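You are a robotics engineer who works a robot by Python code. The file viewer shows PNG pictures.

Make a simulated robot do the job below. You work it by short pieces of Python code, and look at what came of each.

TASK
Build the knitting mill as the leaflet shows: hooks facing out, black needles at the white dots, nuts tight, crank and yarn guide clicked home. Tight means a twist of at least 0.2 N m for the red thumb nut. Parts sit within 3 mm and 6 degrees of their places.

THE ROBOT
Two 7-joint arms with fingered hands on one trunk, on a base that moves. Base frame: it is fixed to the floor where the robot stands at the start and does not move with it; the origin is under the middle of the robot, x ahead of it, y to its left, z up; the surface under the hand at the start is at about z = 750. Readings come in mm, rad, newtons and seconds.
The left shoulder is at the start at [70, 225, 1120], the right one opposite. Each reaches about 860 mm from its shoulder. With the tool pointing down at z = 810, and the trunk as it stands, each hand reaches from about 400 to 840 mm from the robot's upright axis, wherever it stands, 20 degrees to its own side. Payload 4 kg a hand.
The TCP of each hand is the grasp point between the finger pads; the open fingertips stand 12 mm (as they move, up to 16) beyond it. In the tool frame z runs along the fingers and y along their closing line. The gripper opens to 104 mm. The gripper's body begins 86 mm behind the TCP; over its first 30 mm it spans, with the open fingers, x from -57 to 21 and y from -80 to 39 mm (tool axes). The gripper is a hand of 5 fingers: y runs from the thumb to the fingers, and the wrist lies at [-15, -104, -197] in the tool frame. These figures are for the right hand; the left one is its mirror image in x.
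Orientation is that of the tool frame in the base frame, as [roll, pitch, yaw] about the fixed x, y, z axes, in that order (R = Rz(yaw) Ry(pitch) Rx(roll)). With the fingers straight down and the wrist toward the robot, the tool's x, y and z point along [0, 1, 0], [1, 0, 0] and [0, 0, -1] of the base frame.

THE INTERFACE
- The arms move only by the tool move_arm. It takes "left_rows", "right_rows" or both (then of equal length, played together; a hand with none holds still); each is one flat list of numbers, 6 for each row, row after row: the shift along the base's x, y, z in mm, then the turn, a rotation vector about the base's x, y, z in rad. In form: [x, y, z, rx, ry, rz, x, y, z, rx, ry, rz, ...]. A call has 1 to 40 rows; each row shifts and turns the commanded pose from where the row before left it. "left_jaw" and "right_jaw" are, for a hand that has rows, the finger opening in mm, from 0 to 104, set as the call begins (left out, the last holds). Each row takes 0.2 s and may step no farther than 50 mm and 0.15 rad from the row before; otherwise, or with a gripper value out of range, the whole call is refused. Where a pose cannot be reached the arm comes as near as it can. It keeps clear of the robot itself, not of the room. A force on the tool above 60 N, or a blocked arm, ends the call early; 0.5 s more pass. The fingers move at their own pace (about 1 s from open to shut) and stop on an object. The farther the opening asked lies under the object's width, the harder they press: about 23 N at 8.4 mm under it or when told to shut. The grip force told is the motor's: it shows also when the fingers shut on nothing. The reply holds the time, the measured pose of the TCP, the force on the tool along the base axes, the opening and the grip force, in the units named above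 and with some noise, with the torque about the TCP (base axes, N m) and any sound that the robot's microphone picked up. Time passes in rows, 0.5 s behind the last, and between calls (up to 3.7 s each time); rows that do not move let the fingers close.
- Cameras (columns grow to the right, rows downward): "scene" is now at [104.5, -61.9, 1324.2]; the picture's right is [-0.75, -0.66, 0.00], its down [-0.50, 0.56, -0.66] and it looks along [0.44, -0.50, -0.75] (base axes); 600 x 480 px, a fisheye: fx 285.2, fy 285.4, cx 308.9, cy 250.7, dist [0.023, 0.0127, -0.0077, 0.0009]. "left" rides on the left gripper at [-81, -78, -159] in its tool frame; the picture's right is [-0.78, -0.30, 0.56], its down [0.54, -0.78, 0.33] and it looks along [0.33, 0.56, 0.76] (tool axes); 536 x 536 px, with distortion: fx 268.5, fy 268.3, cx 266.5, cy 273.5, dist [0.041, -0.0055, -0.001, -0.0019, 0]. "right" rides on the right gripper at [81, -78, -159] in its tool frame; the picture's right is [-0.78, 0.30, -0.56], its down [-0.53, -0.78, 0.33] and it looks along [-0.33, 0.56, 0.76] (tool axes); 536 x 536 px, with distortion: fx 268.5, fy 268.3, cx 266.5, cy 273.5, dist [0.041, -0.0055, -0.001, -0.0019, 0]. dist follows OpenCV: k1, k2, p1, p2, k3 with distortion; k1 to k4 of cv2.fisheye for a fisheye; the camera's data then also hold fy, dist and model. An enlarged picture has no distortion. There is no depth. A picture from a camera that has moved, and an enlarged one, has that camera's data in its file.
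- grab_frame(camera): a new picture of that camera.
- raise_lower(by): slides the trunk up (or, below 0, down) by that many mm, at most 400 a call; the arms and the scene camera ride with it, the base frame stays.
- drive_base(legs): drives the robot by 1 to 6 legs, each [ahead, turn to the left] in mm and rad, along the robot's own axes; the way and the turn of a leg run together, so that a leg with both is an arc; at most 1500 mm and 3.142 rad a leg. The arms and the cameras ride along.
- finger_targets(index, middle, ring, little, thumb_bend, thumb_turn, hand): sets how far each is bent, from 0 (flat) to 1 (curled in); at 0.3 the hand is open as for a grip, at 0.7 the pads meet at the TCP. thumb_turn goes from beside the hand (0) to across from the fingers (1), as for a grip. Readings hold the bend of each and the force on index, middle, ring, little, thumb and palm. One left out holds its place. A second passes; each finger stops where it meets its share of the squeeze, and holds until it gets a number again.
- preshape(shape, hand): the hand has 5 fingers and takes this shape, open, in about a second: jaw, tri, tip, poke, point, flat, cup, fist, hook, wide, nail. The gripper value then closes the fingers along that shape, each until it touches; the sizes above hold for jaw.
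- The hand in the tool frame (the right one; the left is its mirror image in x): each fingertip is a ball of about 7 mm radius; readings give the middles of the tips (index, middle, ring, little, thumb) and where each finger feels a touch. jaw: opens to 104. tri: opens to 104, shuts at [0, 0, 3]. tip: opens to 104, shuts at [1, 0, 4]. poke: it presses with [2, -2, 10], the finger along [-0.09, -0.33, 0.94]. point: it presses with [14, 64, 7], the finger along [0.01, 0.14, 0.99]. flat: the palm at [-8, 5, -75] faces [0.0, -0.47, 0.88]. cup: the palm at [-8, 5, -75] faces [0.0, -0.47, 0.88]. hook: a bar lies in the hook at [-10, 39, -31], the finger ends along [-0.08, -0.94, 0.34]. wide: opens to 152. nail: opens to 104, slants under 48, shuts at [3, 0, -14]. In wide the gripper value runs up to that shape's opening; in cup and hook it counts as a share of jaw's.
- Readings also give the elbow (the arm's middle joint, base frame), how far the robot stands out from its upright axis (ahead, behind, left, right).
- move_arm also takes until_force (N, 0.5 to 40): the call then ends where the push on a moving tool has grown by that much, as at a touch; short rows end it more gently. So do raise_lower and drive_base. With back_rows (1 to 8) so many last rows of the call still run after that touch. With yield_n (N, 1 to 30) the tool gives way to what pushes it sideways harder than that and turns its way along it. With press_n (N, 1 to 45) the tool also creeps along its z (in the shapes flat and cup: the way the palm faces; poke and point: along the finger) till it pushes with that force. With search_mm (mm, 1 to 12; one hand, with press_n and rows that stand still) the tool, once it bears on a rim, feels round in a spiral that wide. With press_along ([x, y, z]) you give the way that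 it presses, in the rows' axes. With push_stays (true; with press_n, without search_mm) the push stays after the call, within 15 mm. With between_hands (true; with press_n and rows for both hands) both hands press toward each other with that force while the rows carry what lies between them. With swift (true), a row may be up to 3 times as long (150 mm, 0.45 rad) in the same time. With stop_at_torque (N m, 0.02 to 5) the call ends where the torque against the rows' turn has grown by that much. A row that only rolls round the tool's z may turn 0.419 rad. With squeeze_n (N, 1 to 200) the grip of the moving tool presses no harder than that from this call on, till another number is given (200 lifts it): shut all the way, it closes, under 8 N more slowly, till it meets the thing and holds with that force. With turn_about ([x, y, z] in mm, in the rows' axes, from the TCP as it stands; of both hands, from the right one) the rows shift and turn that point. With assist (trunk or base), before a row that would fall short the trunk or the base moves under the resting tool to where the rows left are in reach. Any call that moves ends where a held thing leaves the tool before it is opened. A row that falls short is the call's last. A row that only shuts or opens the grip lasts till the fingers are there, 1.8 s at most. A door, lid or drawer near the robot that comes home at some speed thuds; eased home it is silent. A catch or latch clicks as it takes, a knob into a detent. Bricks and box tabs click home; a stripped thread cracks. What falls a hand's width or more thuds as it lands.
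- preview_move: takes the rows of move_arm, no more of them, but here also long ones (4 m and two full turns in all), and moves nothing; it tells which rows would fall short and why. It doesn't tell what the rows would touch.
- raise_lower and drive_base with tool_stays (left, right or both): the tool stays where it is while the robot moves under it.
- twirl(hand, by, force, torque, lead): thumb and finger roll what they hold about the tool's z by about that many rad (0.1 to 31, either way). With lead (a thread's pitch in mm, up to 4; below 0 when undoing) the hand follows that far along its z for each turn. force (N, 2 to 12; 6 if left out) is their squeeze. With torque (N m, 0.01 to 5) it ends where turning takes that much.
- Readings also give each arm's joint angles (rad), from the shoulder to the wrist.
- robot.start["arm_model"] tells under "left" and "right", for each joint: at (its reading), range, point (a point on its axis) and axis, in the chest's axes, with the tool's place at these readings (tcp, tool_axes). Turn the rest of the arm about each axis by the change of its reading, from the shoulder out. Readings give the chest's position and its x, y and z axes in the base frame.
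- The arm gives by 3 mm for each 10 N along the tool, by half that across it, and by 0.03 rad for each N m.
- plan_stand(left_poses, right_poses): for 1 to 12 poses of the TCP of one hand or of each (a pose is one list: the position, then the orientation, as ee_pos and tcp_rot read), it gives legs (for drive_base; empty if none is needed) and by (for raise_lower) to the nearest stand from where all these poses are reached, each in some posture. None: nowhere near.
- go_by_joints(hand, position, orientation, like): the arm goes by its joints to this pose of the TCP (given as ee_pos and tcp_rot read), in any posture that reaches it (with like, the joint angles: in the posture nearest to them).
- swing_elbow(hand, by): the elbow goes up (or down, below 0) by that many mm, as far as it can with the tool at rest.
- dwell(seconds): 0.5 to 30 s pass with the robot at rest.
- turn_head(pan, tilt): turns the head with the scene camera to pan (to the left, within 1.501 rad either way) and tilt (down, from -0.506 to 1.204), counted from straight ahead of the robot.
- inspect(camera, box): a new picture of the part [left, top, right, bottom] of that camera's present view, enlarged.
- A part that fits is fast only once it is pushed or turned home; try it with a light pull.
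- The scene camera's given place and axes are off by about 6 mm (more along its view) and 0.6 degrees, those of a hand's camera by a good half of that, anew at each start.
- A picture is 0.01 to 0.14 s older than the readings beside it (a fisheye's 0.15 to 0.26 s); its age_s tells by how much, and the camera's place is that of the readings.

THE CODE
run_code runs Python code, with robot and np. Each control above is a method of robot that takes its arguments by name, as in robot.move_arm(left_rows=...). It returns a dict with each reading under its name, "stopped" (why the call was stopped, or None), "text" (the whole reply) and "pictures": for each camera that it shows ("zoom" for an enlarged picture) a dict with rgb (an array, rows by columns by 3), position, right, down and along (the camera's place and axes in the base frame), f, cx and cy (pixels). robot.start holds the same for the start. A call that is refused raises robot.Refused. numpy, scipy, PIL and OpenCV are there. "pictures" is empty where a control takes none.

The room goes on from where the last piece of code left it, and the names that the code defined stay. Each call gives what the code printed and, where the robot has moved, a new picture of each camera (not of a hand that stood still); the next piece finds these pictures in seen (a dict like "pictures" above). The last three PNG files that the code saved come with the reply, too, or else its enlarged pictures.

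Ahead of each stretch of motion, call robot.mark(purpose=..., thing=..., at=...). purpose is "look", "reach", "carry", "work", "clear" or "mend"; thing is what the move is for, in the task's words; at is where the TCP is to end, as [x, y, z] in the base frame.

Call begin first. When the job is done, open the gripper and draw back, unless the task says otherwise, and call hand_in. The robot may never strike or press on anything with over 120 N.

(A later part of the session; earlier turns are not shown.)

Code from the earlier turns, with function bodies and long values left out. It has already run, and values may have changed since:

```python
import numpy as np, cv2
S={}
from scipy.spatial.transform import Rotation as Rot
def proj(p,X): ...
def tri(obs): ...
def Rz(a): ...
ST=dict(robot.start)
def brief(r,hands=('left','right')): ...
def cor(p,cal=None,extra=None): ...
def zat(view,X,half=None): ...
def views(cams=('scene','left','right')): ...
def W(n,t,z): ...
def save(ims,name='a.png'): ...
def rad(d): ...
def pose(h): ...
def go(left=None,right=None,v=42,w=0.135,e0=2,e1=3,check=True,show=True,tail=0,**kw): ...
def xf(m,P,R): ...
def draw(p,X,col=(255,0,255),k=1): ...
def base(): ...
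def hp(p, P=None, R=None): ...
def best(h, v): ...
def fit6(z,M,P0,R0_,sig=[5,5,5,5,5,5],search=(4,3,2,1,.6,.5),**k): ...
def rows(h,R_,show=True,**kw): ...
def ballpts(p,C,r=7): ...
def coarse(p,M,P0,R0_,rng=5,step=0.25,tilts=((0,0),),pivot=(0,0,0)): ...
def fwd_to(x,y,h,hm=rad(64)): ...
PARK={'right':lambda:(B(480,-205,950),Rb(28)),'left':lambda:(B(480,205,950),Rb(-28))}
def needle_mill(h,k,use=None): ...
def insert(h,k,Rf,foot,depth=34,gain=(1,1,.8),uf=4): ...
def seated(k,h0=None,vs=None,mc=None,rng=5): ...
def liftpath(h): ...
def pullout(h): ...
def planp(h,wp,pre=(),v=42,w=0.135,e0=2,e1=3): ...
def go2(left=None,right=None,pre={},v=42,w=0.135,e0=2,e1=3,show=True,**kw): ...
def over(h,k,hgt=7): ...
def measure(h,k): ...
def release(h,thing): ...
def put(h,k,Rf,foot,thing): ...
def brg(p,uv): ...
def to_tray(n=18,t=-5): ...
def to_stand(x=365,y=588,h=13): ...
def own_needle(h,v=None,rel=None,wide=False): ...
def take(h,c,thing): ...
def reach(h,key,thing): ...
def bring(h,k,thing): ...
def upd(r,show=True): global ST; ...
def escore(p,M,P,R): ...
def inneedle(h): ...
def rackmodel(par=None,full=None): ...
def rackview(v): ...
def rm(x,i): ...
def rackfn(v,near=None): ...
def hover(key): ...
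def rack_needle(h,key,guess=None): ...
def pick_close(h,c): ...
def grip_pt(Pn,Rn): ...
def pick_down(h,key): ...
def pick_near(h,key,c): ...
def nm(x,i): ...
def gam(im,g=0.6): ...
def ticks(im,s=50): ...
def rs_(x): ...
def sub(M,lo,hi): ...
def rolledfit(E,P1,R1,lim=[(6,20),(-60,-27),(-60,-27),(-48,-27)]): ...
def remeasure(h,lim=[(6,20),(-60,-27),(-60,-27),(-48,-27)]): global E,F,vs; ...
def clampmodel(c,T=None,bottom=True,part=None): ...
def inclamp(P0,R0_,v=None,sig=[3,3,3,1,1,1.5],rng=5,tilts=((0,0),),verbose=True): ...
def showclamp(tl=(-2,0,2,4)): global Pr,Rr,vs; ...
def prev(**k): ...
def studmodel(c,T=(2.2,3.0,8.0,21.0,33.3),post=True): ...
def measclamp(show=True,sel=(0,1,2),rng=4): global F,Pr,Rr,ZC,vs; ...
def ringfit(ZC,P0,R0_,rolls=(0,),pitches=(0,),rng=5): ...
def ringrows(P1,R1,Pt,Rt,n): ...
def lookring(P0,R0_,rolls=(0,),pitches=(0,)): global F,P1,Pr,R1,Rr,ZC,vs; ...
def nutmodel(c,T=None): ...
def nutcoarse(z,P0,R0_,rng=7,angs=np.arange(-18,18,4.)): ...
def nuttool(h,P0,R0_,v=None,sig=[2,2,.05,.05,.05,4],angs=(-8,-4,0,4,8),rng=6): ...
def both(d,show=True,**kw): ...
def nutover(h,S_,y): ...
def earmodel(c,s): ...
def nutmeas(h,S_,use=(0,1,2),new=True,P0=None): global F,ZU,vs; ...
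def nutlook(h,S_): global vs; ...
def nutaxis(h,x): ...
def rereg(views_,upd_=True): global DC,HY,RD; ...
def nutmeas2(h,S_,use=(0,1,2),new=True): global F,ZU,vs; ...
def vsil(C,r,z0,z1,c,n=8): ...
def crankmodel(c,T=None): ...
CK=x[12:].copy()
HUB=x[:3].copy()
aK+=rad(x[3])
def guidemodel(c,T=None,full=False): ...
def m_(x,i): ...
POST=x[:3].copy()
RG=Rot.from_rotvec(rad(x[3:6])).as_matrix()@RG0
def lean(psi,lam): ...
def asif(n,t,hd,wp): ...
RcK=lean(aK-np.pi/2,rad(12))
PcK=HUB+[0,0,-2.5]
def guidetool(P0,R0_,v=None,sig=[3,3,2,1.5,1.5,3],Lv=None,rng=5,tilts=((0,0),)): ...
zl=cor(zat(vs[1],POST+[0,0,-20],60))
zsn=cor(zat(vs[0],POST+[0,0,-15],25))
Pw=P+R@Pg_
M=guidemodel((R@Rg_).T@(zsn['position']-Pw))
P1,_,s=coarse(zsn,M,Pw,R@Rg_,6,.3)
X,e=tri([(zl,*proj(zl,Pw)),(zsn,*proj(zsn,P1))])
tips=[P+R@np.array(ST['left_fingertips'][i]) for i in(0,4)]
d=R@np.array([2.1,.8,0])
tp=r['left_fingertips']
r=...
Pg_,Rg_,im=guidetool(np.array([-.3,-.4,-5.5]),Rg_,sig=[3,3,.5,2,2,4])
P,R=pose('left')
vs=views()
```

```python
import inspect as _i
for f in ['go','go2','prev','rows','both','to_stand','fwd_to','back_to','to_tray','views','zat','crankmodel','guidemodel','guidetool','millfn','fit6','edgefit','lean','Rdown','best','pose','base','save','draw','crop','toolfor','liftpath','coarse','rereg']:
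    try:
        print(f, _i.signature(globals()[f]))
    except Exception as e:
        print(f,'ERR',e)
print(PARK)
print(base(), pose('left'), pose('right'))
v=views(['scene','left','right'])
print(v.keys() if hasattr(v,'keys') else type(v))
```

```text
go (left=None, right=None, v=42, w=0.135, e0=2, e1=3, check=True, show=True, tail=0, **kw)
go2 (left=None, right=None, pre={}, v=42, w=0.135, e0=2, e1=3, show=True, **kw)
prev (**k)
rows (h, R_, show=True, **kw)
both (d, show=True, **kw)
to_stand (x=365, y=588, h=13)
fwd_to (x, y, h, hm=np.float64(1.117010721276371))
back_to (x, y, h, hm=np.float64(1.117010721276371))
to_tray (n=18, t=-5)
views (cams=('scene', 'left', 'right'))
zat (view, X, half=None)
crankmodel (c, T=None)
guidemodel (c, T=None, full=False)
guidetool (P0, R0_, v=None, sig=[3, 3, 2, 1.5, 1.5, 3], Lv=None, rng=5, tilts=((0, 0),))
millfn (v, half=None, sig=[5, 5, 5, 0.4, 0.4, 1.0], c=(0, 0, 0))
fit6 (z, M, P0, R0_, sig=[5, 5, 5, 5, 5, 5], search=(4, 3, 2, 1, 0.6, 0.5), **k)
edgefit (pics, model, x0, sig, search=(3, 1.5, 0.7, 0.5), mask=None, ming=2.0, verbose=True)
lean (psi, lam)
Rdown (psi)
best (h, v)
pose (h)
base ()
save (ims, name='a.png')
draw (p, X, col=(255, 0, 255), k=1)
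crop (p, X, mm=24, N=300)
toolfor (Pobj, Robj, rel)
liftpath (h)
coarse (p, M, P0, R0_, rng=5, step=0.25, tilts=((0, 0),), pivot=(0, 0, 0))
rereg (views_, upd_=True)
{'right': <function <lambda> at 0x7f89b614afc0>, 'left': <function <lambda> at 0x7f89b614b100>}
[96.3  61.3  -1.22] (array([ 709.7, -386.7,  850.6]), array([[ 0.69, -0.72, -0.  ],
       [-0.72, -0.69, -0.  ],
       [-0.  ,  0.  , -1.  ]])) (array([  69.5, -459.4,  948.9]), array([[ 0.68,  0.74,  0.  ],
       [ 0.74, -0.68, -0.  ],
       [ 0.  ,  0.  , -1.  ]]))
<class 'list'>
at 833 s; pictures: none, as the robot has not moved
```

```python
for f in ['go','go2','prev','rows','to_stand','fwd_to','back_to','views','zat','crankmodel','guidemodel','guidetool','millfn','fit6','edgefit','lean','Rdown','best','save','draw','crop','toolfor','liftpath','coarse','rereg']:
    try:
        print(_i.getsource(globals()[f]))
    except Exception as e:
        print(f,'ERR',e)
print(PARK['left'](), PARK['right']())
save([x['rgb'] for x in v],'a.png')
```

```text
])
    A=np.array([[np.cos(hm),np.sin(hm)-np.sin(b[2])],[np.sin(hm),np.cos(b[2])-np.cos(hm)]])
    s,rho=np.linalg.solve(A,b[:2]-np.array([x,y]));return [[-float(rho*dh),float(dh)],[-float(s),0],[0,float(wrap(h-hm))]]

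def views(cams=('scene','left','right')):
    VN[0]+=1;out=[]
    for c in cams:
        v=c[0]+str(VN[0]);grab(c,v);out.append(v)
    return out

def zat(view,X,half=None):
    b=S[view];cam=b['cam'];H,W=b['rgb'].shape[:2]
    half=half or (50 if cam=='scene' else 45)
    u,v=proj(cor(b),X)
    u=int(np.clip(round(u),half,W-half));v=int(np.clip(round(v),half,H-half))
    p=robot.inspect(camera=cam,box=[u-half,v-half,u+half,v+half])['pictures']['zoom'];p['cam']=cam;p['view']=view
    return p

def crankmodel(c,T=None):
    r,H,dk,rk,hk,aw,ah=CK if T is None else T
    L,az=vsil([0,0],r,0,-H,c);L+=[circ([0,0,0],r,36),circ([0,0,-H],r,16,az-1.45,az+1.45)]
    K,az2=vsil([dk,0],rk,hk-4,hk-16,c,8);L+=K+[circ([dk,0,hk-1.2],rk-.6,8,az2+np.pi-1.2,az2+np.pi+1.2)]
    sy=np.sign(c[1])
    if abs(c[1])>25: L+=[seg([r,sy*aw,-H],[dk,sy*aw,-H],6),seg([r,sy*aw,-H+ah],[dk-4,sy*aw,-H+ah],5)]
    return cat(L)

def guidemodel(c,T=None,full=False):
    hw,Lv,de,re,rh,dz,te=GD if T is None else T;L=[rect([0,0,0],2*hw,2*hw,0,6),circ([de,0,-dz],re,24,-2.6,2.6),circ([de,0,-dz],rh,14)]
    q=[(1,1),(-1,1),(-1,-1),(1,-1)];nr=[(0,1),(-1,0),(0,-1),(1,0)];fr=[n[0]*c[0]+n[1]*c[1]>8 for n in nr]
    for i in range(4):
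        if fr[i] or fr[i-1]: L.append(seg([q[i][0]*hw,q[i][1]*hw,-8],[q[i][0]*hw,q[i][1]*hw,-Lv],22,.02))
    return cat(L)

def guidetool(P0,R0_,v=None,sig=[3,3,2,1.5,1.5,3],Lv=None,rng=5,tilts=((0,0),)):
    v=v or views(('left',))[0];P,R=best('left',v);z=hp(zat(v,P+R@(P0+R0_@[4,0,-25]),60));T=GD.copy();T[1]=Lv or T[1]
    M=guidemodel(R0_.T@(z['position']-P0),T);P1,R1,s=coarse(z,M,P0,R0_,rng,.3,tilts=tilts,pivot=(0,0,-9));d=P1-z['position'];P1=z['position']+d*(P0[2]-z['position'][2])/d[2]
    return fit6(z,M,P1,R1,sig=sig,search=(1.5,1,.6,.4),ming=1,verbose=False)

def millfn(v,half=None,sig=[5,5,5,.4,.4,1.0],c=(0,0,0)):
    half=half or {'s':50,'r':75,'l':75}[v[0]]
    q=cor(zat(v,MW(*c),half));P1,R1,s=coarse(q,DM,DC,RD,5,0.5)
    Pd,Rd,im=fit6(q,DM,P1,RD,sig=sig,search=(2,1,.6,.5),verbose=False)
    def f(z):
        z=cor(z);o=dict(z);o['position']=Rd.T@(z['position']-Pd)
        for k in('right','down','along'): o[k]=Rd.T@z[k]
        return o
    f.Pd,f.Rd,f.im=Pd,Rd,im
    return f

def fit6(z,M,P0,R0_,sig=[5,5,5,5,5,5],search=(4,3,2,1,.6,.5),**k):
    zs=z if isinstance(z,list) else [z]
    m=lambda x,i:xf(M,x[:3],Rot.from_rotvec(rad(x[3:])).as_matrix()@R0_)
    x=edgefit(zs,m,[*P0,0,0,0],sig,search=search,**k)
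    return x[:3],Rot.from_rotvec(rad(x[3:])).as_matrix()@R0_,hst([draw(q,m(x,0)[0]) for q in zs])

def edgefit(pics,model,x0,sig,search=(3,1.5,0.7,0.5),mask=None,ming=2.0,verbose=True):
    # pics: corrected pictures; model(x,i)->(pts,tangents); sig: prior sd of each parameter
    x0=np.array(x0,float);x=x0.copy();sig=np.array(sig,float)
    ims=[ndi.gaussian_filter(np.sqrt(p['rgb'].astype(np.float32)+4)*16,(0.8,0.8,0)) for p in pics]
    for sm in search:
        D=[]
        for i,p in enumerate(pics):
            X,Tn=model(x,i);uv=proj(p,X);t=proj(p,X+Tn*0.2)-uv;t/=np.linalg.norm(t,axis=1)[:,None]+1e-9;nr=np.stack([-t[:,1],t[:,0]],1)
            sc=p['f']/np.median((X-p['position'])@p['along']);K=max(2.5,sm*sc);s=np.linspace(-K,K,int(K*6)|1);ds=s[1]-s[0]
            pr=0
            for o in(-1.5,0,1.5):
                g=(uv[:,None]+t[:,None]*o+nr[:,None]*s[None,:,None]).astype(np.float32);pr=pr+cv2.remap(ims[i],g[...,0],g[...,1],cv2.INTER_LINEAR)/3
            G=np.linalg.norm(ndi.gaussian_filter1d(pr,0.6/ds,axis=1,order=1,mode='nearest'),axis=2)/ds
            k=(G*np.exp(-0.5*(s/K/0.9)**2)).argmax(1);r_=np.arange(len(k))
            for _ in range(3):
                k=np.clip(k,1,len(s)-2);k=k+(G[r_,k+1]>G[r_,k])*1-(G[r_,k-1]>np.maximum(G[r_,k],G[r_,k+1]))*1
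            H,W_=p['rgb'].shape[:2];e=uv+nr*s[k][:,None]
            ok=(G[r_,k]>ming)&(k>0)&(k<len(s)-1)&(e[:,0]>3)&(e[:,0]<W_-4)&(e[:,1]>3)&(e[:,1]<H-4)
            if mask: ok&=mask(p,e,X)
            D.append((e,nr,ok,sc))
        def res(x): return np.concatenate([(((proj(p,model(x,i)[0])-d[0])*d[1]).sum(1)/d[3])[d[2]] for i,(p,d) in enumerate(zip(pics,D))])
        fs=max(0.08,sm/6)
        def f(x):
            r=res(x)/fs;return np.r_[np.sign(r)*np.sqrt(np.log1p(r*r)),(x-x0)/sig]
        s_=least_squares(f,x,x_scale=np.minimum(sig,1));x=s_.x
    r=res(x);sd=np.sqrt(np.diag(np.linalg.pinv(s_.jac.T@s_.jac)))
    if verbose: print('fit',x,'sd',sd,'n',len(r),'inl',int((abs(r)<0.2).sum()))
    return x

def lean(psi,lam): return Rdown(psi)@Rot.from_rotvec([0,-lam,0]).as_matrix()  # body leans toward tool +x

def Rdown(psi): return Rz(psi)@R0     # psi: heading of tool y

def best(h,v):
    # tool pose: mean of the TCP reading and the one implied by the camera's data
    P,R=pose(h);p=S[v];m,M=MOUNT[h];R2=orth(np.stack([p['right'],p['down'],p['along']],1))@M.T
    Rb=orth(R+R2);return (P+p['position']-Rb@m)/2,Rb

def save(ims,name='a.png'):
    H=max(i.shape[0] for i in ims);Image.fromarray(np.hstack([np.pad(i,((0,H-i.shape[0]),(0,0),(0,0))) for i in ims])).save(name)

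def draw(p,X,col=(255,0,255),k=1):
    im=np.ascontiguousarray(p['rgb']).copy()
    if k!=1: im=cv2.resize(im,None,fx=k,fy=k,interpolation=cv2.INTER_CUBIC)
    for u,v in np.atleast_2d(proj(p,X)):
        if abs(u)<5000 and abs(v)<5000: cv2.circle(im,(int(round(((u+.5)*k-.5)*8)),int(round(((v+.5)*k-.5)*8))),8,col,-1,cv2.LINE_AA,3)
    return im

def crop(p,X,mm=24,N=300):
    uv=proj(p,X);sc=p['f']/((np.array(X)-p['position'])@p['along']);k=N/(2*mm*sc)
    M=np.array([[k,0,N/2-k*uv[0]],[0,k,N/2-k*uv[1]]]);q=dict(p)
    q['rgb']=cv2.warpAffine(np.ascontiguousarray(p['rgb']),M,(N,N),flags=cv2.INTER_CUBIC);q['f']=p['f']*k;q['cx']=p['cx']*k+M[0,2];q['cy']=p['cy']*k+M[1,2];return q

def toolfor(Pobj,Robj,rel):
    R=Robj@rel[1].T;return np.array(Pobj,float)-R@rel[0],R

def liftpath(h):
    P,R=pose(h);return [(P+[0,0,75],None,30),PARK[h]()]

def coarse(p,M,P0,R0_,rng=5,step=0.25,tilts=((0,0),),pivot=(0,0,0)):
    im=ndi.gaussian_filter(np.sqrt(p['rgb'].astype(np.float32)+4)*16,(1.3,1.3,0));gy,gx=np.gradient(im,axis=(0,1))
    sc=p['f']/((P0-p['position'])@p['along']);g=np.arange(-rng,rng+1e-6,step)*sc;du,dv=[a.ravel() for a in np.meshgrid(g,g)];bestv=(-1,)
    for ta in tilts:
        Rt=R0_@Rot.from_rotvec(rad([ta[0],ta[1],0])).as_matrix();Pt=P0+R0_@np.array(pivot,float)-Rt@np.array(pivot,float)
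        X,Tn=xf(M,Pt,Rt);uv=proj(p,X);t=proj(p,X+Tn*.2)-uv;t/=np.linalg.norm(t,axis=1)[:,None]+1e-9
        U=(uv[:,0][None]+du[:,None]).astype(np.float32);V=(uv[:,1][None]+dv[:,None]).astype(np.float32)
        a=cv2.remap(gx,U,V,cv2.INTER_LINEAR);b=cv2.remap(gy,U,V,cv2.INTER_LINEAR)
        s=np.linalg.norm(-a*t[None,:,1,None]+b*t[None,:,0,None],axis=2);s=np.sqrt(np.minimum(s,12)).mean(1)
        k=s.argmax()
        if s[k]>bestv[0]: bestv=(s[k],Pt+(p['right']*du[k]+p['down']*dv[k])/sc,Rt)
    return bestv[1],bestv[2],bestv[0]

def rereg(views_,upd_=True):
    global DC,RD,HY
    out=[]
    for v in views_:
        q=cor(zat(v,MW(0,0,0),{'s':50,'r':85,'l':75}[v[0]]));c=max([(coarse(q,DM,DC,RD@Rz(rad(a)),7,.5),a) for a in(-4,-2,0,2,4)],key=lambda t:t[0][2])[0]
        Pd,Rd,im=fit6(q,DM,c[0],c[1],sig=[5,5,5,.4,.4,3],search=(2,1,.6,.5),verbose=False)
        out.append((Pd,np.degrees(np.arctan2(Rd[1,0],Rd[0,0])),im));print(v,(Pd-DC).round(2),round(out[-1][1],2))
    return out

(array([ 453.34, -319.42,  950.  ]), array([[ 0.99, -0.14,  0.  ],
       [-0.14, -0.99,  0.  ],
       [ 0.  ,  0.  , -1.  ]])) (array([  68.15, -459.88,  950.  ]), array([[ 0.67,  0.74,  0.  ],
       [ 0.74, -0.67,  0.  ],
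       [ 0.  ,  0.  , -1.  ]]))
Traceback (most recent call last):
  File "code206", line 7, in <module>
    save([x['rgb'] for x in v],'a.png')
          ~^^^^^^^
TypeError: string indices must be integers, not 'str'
at 833 s; pictures: none, as the robot has not moved
```

```python
save([S[x]['rgb'] for x in v],'a.png')
```

```text
at 833 s; pictures: a.png
```

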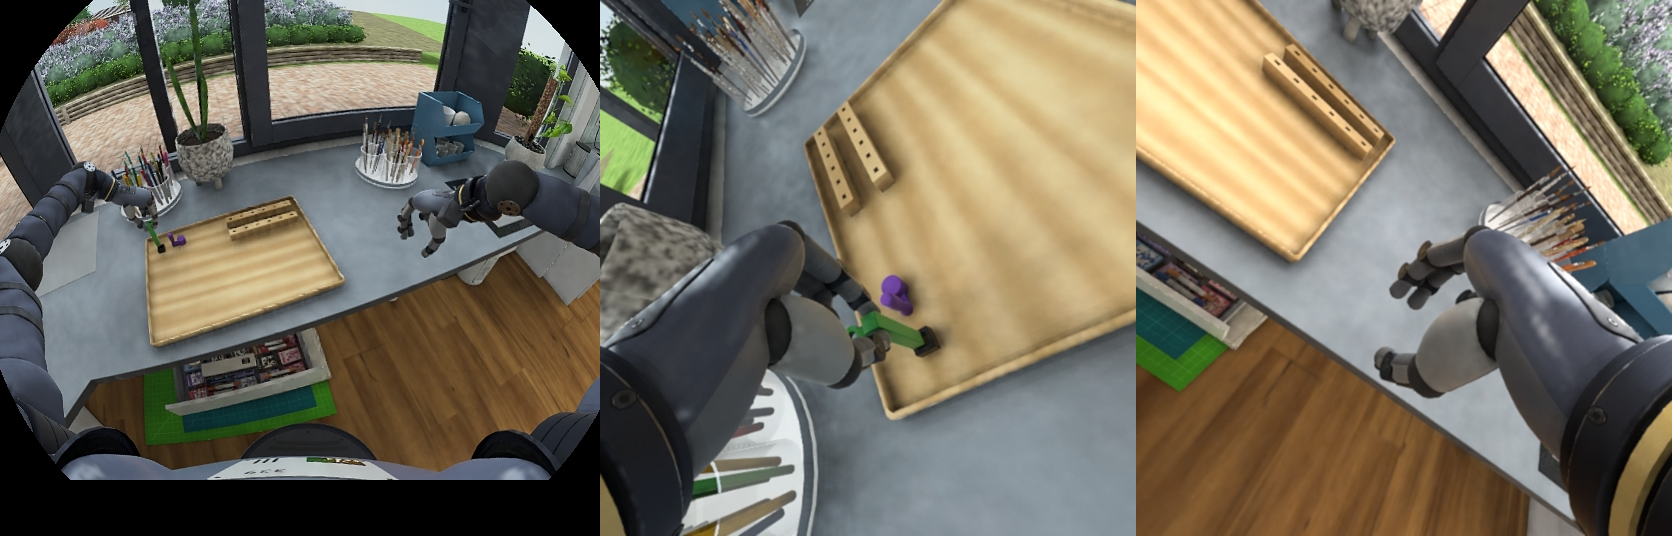

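```python
P,R=pose('left');Pp,Rp=PARK['left']()
robot.mark(purpose='carry',thing='yarn guide',at=Pp.round().tolist())
r=go(left=[(P+[-5,0,70],None,35),(Pp,Rp)])
robot.mark(purpose='reach',thing='crank',at=(HUB+[0,0,-2.5]).round().tolist())
r=upd(robot.drive_base(legs=[[0,float(rad(45))]]),False);print(base(),np.degrees(base()[2]),r['stopped'])
brief(r,['left','right'])
print(HUB,aK,CK)
print(PcK,RcK)
```

```text
t=835.5 stopped=None base=[97.5, 62.5, -1.219] chest=[96.7, 61.9, 1120.1]
 left: [451.7, -321.6, 950.7] yaw=-97.9 tilt=0.4 F=[-0.4, 0.6, -0.9] T=[0.0, -0.01, -0.01] gap=10.2 grip=10.3 ff=[8.2, 0.1, 0.0, 0.1, 8.2, 0.0] q=[1.77, 1.16, -1.7, 2.19, 1.29, -1.02, 0.64]
 left joints allow a turn about the tool's z of: [3.491, -2.618]
[95.1  61.1  -0.44] -25.0888939364465 None
t=838.1 stopped=None base=[96.4, 62.4, -0.44] chest=[95.1, 61.1, 1119.2]
 left: [620.6, 40.6, 949.3] yaw=-53.0 tilt=0.3 F=[-1.0, -1.0, -0.1] T=[0.05, 0.02, 0.0] gap=10.2 grip=9.9 ff=[8.0, 0.0, 0.0, 0.0, 8.0, 0.0] q=[1.76, 1.16, -1.7, 2.18, 1.3, -1.02, 0.64]
 right: [443.5, -326.9, 950.7] yaw=2.3 tilt=0.2 F=[0.4, 0.2, 0.0] T=[-0.01, 0.01, 0.03] gap=38.2 grip=0.1 ff=[0.0, 0.0, 0.0, 0.0, 0.1, 0.0] q=[1.89, 1.16, -1.84, 2.2, 1.3, -0.98, 0.67]
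[ 664.11 -432.69  774.75] 0.7504250660942161 [11.7  18.65 24.82  6.78 27.55  6.31  7.76]
[ 664.11 -432.69  772.25] [[ 0.72  0.68 -0.15]
 [ 0.67 -0.73 -0.14]
 [-0.21  0.   -0.98]]
at 838 s; pictures: scene, right, left
```

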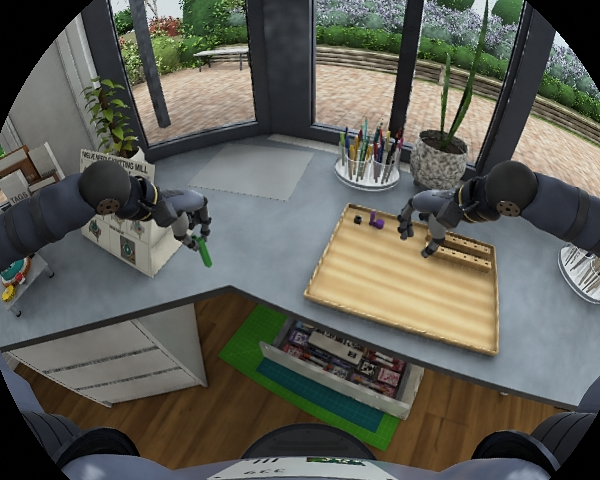

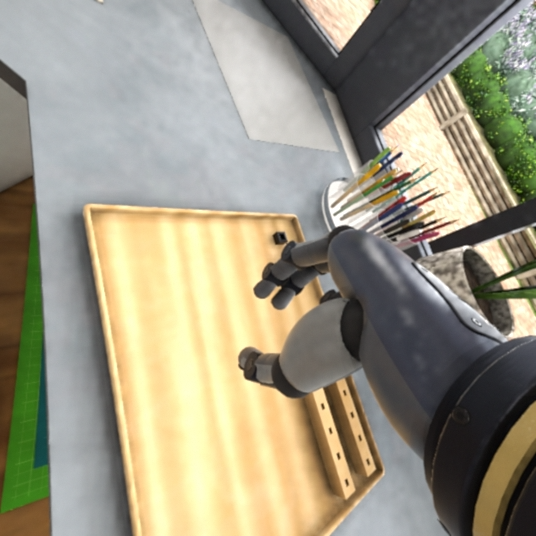

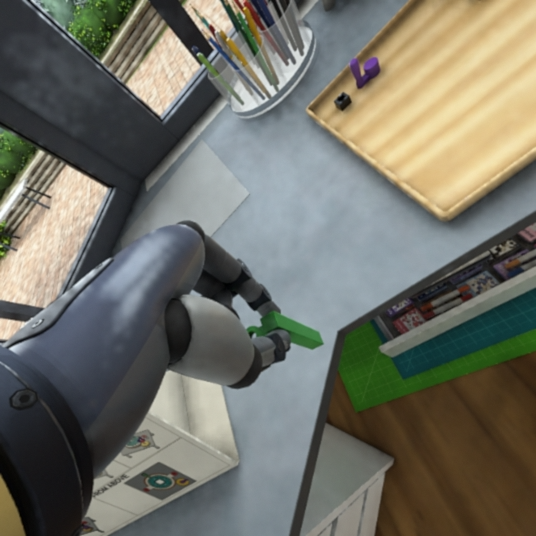

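```python
v=views()
zs=cor(zat(v[0],HUB,40));zl=cor(zat(v[1],HUB,45))
Rk=Rz(aK)
ims=[]
for z in (zs,zl):
    M=crankmodel(Rk.T@(z['position']-HUB))
    P1,R1,s=coarse(z,M,HUB,Rk,8,.4)
    d=P1-z['position'];P1=z['position']+d*(HUB[2]-z['position'][2])/d[2]
    P2,R2,im=fit6(z,M,P1,R1,sig=[3,3,.1,.1,.1,3],search=(1.5,1,.6),verbose=False)
    print(P2,np.degrees(np.arctan2(R2[1,0],R2[0,0])))
    g=np.array([W(n,t,770) for n in range(770,830,10) for t in range(180,260,10)])
    z2=dict(z);z2['rgb']=im
    ims.append(draw(z2,g,(255,0,0)))
save(ims,'a.png')
r=ST['r'] if 'r' in ST else None
print([k for k in ST.keys()][:40])
```

```text
[ 663.72 -432.02  774.74] 43.026842400259014
[ 664.65 -430.63  774.72] 43.798689204398556
['stopped', 'text', 'time_s', 'left_ee_pos', 'left_tcp_rot', 'left_ft_force', 'left_wrist_torque', 'left_finger_gap', 'left_grip_force', 'left_shape', 'left_bend', 'left_finger forces', 'left_fingertips', 'left_joint angles', 'left_elbow', 'right_ee_pos', 'right_tcp_rot', 'right_ft_force', 'right_wrist_torque', 'right_finger_gap', 'right_grip_force', 'right_shape', 'right_bend', 'right_finger forces', 'right_fingertips', 'right_joint angles', 'right_elbow', 'trunk travel left (down, up)', 'robot x, y, heading', 'stands out', 'chest position', 'chest axes', 'head pan, tilt', 'pictures', 'arm_model', 'cut short', "right joints allow a turn about the tool's z of", 'left_mean force', 'right_mean force', 'right_touch']
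at 838 s; pictures: a.png
```

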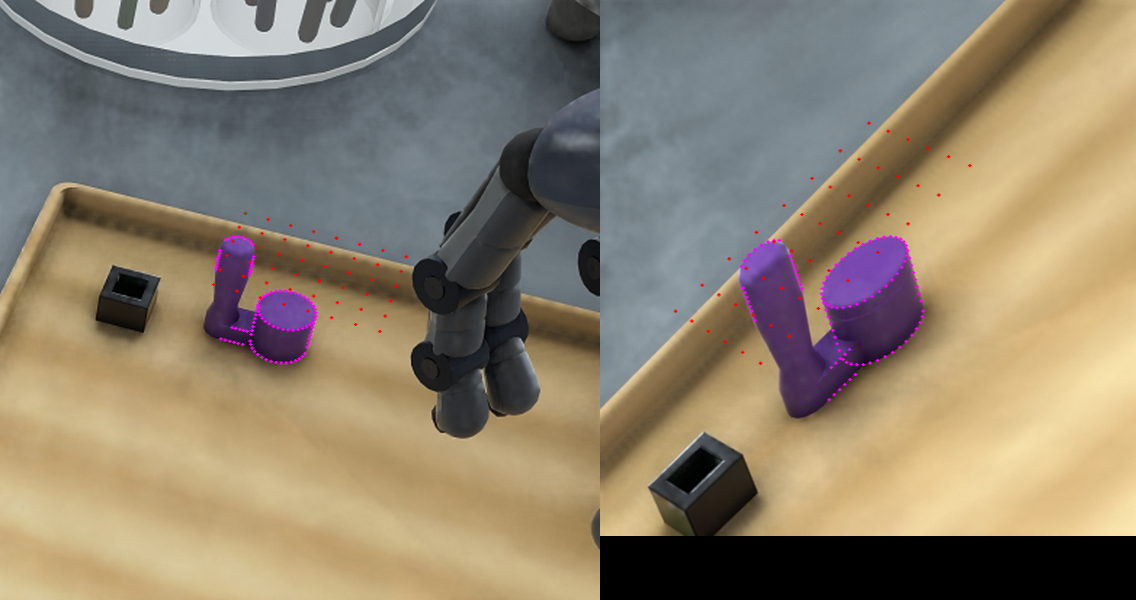

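```python
P,R=pose('right');T=np.array(ST['right_fingertips']).reshape(-1,3);print(T, (T-P)@R if abs(T).max()>200 else '')
print(ST['right_shape'],ST['right_bend'])
HUB=np.array([664.0,-431.7,774.75]);PcK=HUB+[0,0,-2.5]
prev(right=[(PcK+[-25,10,80],RcK,40),(PcK+[0,0,28],RcK)])
prev(right=[(PcK+[-25,10,80],RcK,40),(PcK,RcK)])
```

```text
[[  9.3  24.5   3.8]
 [ -9.6  26.8   3.9]
 [-24.9  -6.7 -54.3]
 [-35.9  -7.3 -62. ]
 [ -0.2 -25.8   3.6]] 
tri [0.56, 0.56, 0.95, 0.96, 0.56, 1.0]
every row is in reach
every row is in reach
at 838 s; pictures: scene
```

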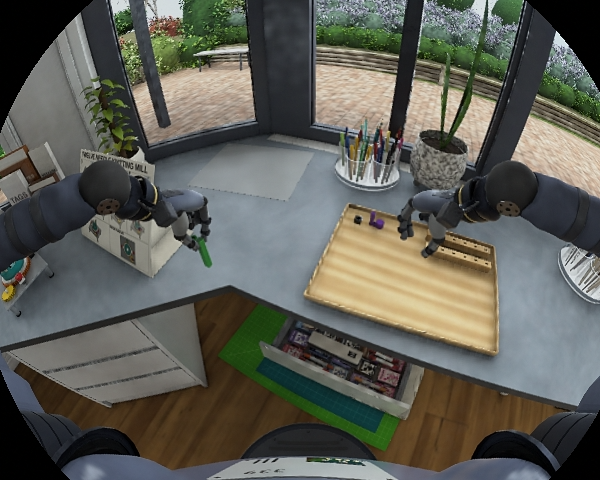

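```python
robot.mark(purpose='reach',thing='crank',at=PcK.round().tolist())
r=go(right=[(PcK+[-8,6,75],RcK,35),(PcK,RcK)],e1=4)
v=views()
P,R=best('right',v[2]);print(P-PcK)
z=zat(v[2],HUB+[0,0,0],60);zs=zat(v[0],HUB,40)
save([z['rgb'],zs['rgb']],'a.png')
```

```text
t=840.7 stopped=None base=[96.4, 62.4, -0.44] chest=[96.9, 61.4, 1121.3]
 right: [665.0, -430.4, 769.8] yaw=-46.9 tilt=11.9 F=[0.0, -0.4, 0.2] T=[0.04, 0.02, 0.01] gap=38.2 grip=0.0 ff=[0.1, 0.0, 0.0, 0.0, 0.0, 0.1] q=[1.46, 0.27, -1.93, 0.91, 0.99, -1.1, 1.25]
 right joints allow a turn about the tool's z of: [0.524, -1.222]
[ 0.95  2.55 -1.54]
at 841 s; pictures: scene, right, a.png
```

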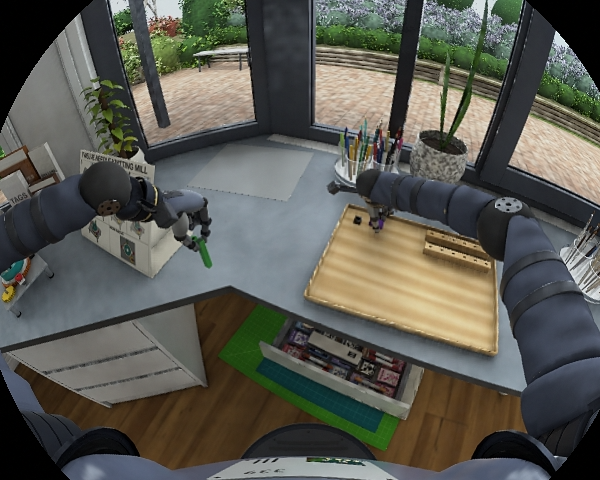

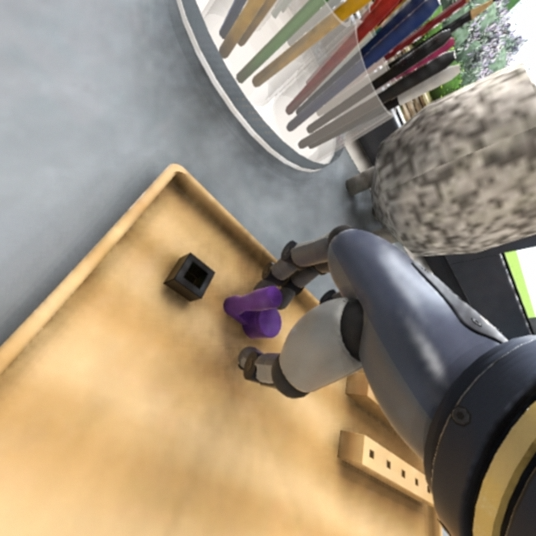

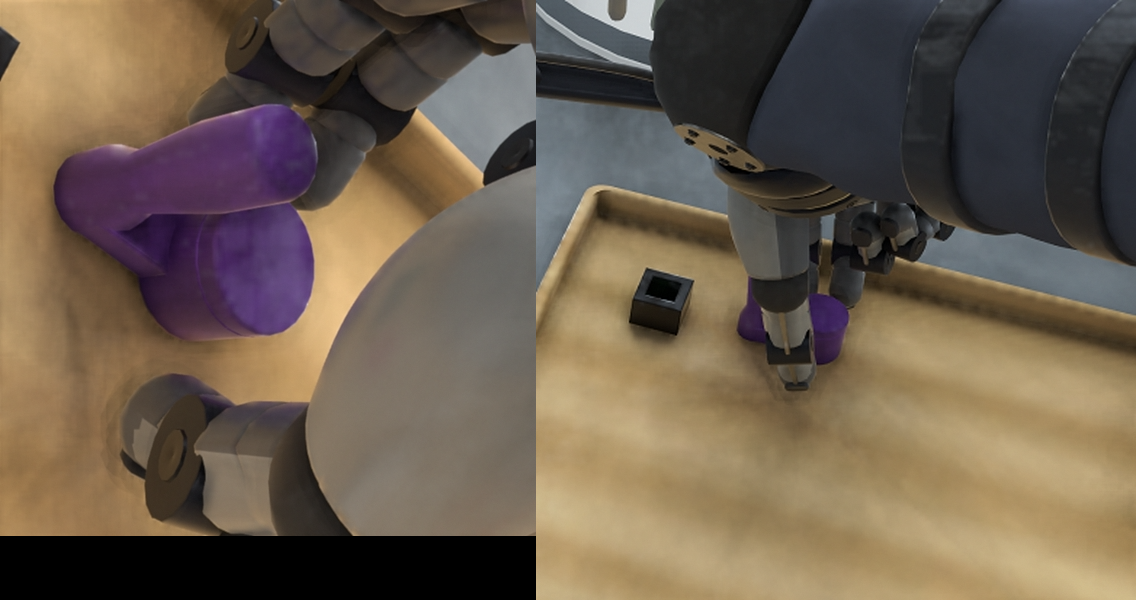

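```python
def cranktool(P0,R0_,v=None,sig=[3,3,3,.5,.5,3],rng=5,tilts=((0,0),),fixz=True):
    v=v or views(('right',))[0];P,R=best('right',v);z=hp(zat(v,P+R@(P0+R0_@[10,0,0]),60))
    M=crankmodel(R0_.T@(z['position']-P0));P1,R1,s=coarse(z,M,P0,R0_,rng,.3,tilts=tilts,pivot=(0,0,-7))
    return fit6(z,M,P1,R1,sig=sig,search=(1.5,1,.6,.4),ming=1,verbose=False)
P,R=best('right',v[2]);Pk0=R.T@(HUB-P);Rk0=R.T@Rz(aK);print(Pk0)
Pk_,Rk_,im=cranktool(Pk0,Rk0,v[2]);print(Pk_,Rk_, P+R@Pk_)
zs=cor(zat(v[0],HUB,40));T=np.array(ST['right_fingertips']).reshape(-1,3)
X=P+T@R.T
im2=draw(zs,np.vstack([X,xf(crankmodel(Rz(aK).T@(zs['position']-HUB)),HUB,Rz(aK))[0]]))
print(T,X)
save([im,im2],'a.png')
```

```text
[-3.21  1.22 -3.45]
[-2.17  2.81 -3.06] [[ 0.98  0.   -0.2 ]
 [ 0.   -1.    0.  ]
 [-0.2  -0.   -0.98]] [ 665.78 -432.23  774.16]
[[  9.3  24.5   3.8]
 [ -9.6  26.8   3.9]
 [-24.9  -6.7 -54.3]
 [-35.9  -7.3 -62. ]
 [ -0.2 -25.8   3.6]] [[ 687.76 -441.39  765.12]
 [ 675.79 -455.7   768.92]
 [ 650.69 -433.18  828.97]
 [ 643.56 -439.    838.77]
 [ 646.66 -410.94  767.19]]
at 841 s; pictures: a.png
```

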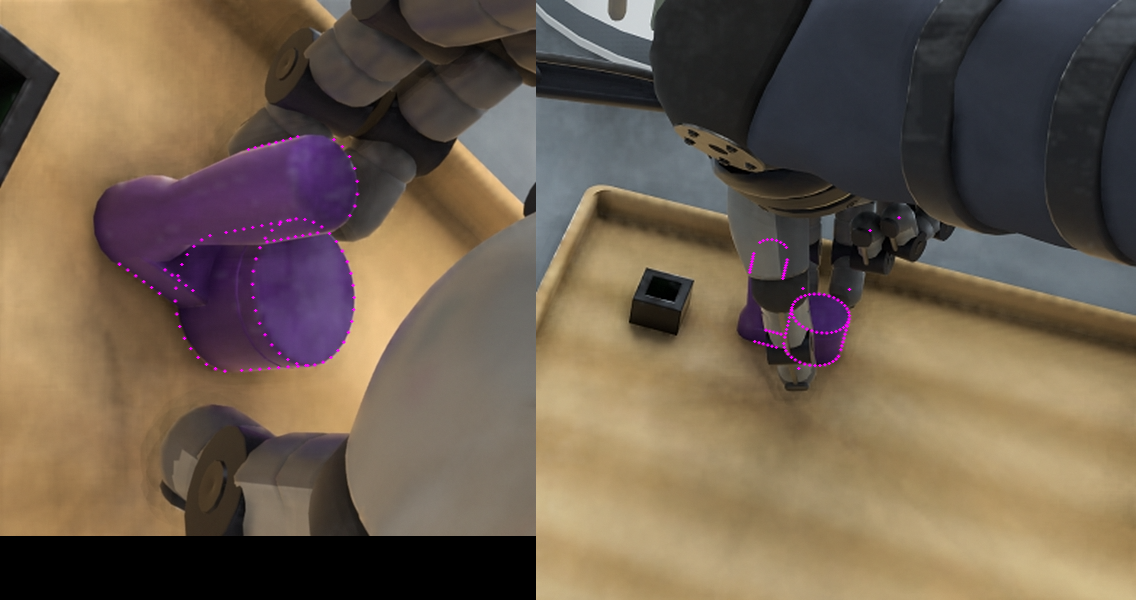

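```python
P,R=pose('right');d=R@np.array([-1,2.2,0]);d[2]=0.3
robot.mark(purpose='reach',thing='crank',at=(P+d).round().tolist())
r=rows('right',[list(d),[0,0,0],[0,0,0],[0,0,0]],jaw=0,squeeze_n=14)
print(r.get('right_touch'),r['right_fingertips'])
Pk_,Rk_,im=cranktool(np.array([-1,0,-3.]),Rk_,sig=[3,3,1,2,2,3]);print(Pk_,Rk_)
save([im],'a.png')
```

```text
t=842.0 stopped=None base=[96.4, 62.4, -0.44] chest=[96.9, 61.5, 1121.3]
 right: [665.2, -433.3, 771.6] yaw=-46.9 tilt=11.9 F=[-0.3, 0.3, -0.6] T=[0.0, -0.03, 0.02] gap=19.0 grip=9.2 ff=[0.8, 0.1, 0.1, 0.0, 0.6, 0.1] q=[1.46, 0.27, -1.93, 0.9, 1.0, -1.09, 1.24]
 right joints allow a turn about the tool's z of: [0.524, -1.222]
[[6.6, 7.6, 4.9], None, None, None, [-0.4, -11.8, 2.7]] [[8.9, 14.2, 4.1], [-9.5, 17.3, 4.0], [-24.9, -6.7, -54.3], [-35.9, -7.3, -62.0], [-0.5, -19.7, 3.3]]
[-0.63 -2.82 -4.53] [[ 0.98  0.02 -0.18]
 [ 0.02 -1.   -0.01]
 [-0.18  0.01 -0.98]]
at 842 s; pictures: scene, right, a.png
```

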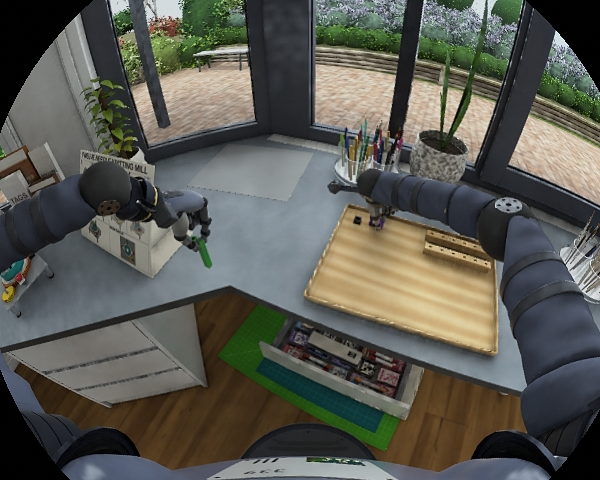

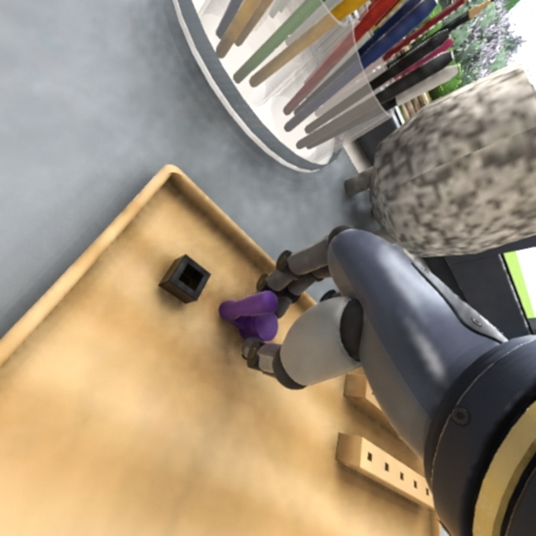

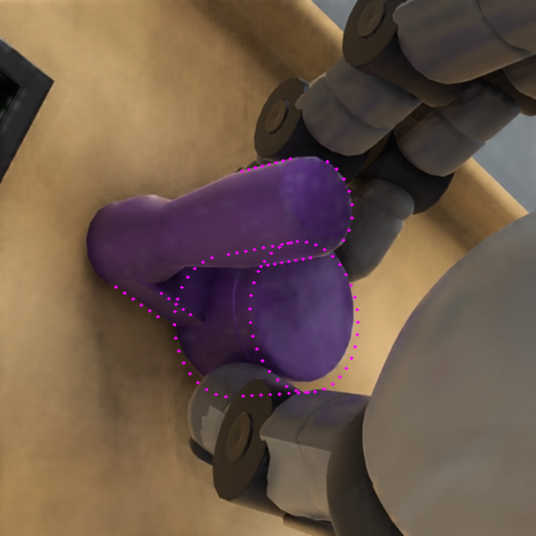

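```python
r=robot.grab_frame(camera='right');print(r['text'][:1500])
Pk_,Rk_,im=cranktool(np.array([-1,0,-4.]),Rk0,sig=[3,3,1,3,3,5],rng=3);print(Pk_,Rk_)
save([im],'a.png')
```

```text
taken
[ 0.08 -2.76 -4.64] [[ 0.98  0.   -0.2 ]
 [-0.   -1.   -0.01]
 [-0.2   0.01 -0.98]]
at 842 s; pictures: a.png
```

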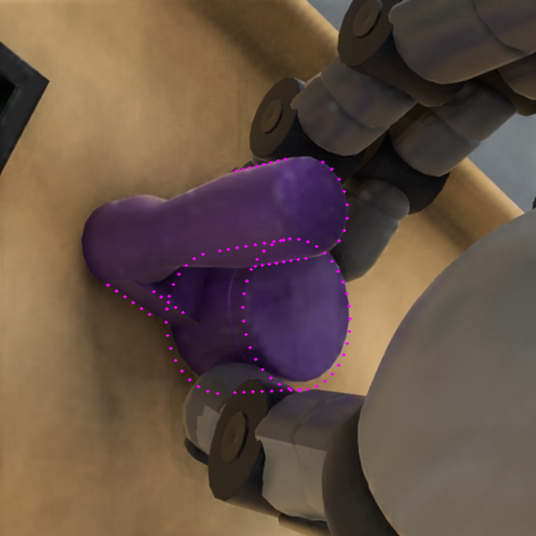

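```python
P,R=pose('right');robot.mark(purpose='carry',thing='crank',at=(P+[0,0,24]).round().tolist())
r=rows('right',[[0,0,0],[0,0,0],[0,0,3],[0,0,8],[0,0,13]])
print(r.get('right_touch'),r['right_fingertips'])
def cranktool(P0,R0_,v=None,sig=[3,3,3,.5,.5,3],rng=4,tilts=((0,0),),yaws=(0,)):
    v=v or views(('right',))[0];P,R=best('right',v);z=hp(zat(v,P+R@(P0+R0_@[10,0,0]),60))
    M=crankmodel(R0_.T@(z['position']-P0))
    P1,R1,s=max([coarse(z,M,P0,R0_@Rz(rad(a)),rng,.3,tilts=tilts,pivot=(0,0,-7)) for a in yaws],key=lambda t:t[2])
    return fit6(z,M,P1,R1,sig=sig,search=(1,.6,.4),ming=1,verbose=False)
Pk_,Rk_,im=cranktool(np.array([-1,-1,-4.]),Rk0,sig=[3,3,1,3,3,5],rng=3,yaws=(-9,-6,-3,0,3,6,9),tilts=[(a,b) for a in(-4,0,4) for b in(-4,0,4)]);print(Pk_,Rk_,np.degrees(Rot.from_matrix(Rk0.T@Rk_).as_rotvec()))
save([im],'a.png')
```

```text
t=843.6 stopped=None base=[96.4, 62.4, -0.44] chest=[97.1, 61.4, 1121.3]
 right: [664.6, -434.9, 795.0] yaw=-46.9 tilt=11.9 F=[-1.7, -0.4, -1.1] T=[0.01, -0.02, 0.02] gap=18.0 grip=10.3 ff=[4.0, 4.7, 0.0, 0.0, 8.4, 0.0] q=[1.5, 0.3, -1.91, 0.95, 1.0, -1.13, 1.23]
 right joints allow a turn about the tool's z of: [0.698, -1.396]
[[5.6, 10.1, 4.2], [-7.6, 11.2, 1.6], None, None, [-1.0, -10.7, 1.7]] [[9.1, 14.9, 3.2], [-9.0, 16.6, 4.9], [-24.7, -4.4, -65.2], [-36.9, -5.3, -70.7], [-0.4, -15.2, 2.7]]
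[ 0.12  0.2  -5.33] [[ 0.99 -0.05 -0.16]
 [-0.05 -1.   -0.  ]
 [-0.16  0.01 -0.99]] [-0.08  2.67  3.01]
at 844 s; pictures: scene, right, a.png
```

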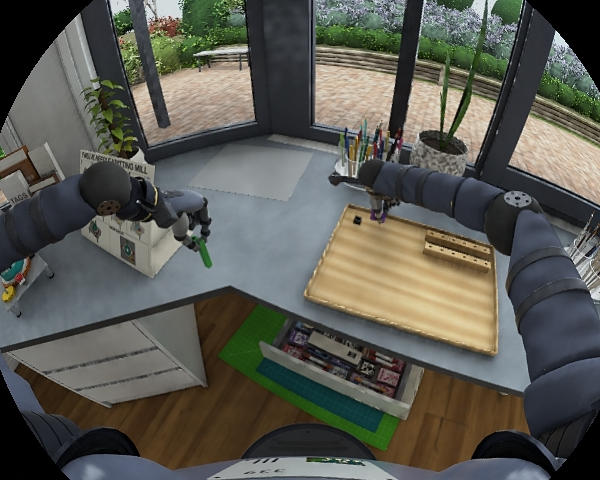

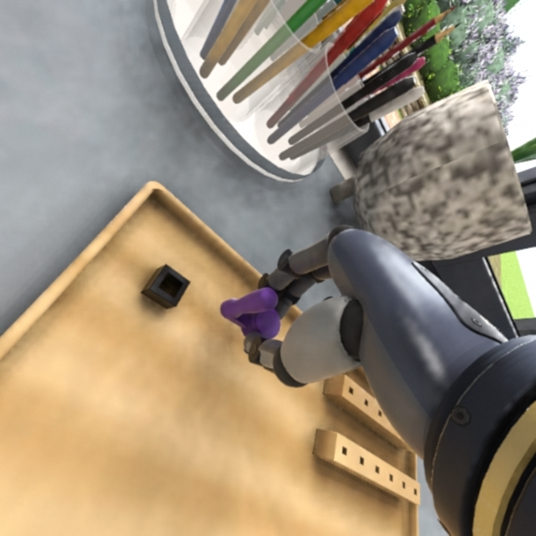

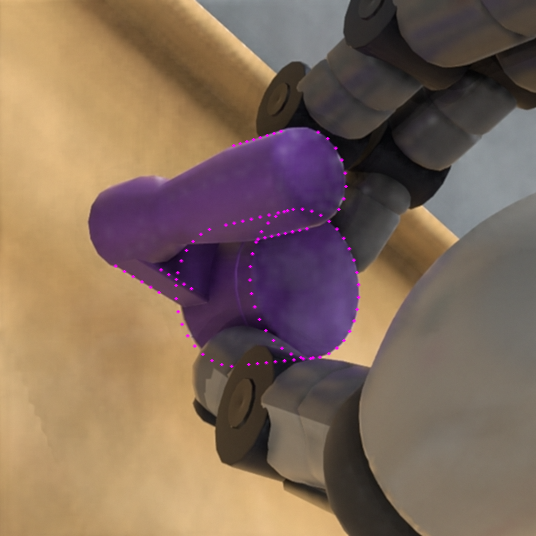

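```python
P,R=pose('right');Pp,Rp=PARK['right']()
robot.mark(purpose='carry',thing='crank',at=Pp.round().tolist())
r=go(right=[(P+[-15,8,60],None,35),(Pp,Rp)])
for hm in (62,63,64,66,68): print(hm,fwd_to(380,588,rad(10),hm=rad(hm)))
print(r['stands out'],r['right_elbow'],r['left_elbow'])
```

```text
t=846.3 stopped=None base=[96.4, 62.4, -0.44] chest=[96.2, 61.7, 1117.9]
 right: [448.0, -326.2, 950.4] yaw=2.7 tilt=0.1 F=[-0.3, -0.1, -0.6] T=[0.0, 0.01, 0.03] gap=17.0 grip=9.2 ff=[3.3, 5.3, 0.0, 0.0, 8.2, 0.1] q=[1.87, 1.15, -1.82, 2.18, 1.31, -0.98, 0.66]
 right joints allow a turn about the tool's z of: [2.618, -3.491]
62 [[0, 1.5207491275831577], [590.7601160245513, 0], [8.259282417572818, -0.9075712110370513]]
63 [[0, 1.5382024201031008], [569.8350628182884, 0], [32.36651262435036, -0.9250245035569948]]
64 [[0, 1.5556557126230448], [549.6299273013241, 0], [55.70300808053714, -0.9424777960769379]]
66 [[0, 1.590562297662931], [511.2244317879032, 0], [100.21732697931995, -0.9773843811168246]]
68 [[0, 1.6254688827028172], [475.2603556377153, 0], [142.08256670523286, -1.0122909661567112]]
[539.0, 270.0, 587.0, 588.0] [73.6, -501.9, 1157.9] [515.8, 435.4, 1145.7]
at 846 s; pictures: scene, right
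```

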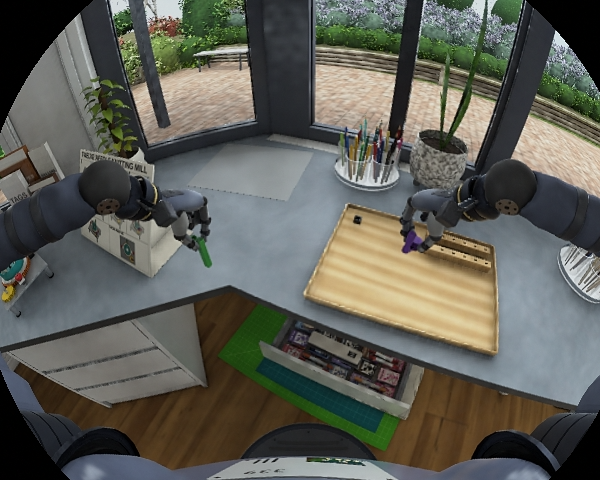

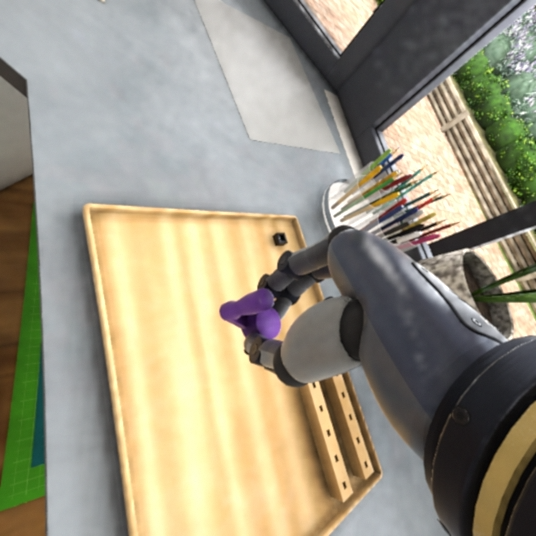

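```python
ks=[k for k in S if k[0]=='s' and S[k].get('cam')=='scene' and S[k]['position'][1]>450]
print(ks[-12:])
legs=fwd_to(380,588,rad(10),hm=rad(67))
def simlegs(b,legs,n=14):
    out=[];x,y,h=b
    for s,dh in legs:
        for i in range(n):
            hm_=h+dh/n/2;x+=s/n*np.cos(hm_);y+=s/n*np.sin(hm_);h+=dh/n;out.append((x,y,h))
    return np.array(out)
B=simlegs(base(),legs);b0=base()
ims=[]
for k in (ks[-1],ks[0]):
    im=S[k]['rgb'].copy();p=dict(cor(S[k]))
    for h,zz,col in(('left',755,(255,0,0)),('left',879,(255,0,255)),('right',936,(0,255,255))):
        rel=Rz(-b0[2])@(pose(h)[0]-[b0[0],b0[1],0])
        X=np.array([Rz(b[2])@rel+[b[0],b[1],0] for b in B]);X[:,2]=zz
        p['rgb']=draw(p,X[20:],col)
    ims.append(p['rgb'])
save(ims,'a.png')
```

```text
['s225', 's226', 's227', 's228', 's230', 's231', 's232', 's233', 's234', 's236', 's237', 's238']
at 846 s; pictures: a.png
```

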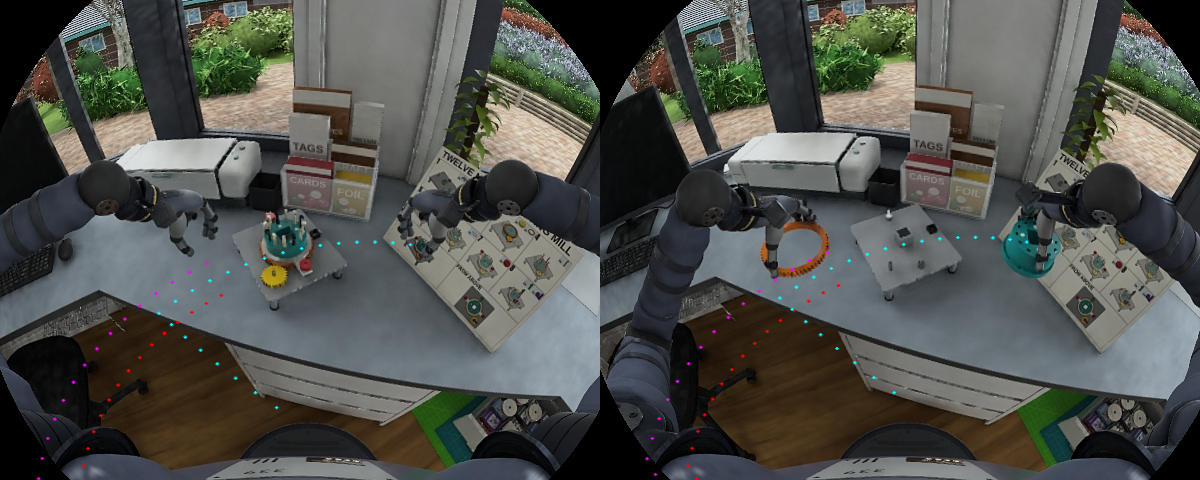

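```python
c=[(k,np.degrees(np.arctan2(S[k]['along'][1],S[k]['along'][0])).round(),S[k]['position'].round()) for k in S if isinstance(S[k],dict) and S[k].get('cam')=='scene' and np.degrees(np.arctan2(S[k]['along'][1],S[k]['along'][0]))>30]
print(c)
ims=[]
rel=Rz(-b0[2])@(pose('left')[0]-[b0[0],b0[1],0]);X=np.array([Rz(b[2])@rel+[b[0],b[1],0] for b in B])
for k,_,_ in c[:3]:
    p=dict(cor(S[k]))
    for zz,col in((0,(0,255,0)),(879,(255,0,255))):
        X[:,2]=zz;p['rgb']=draw(p,X[8:],col)
    ims.append(p['rgb'])
if ims: save(ims,'a.png')
```

```text
[('s16', np.float64(63.0), array([  61.,  118., 1324.])), ('st1', np.float64(63.0), array([  61.,  118., 1324.]))]
at 846 s; pictures: a.png
```

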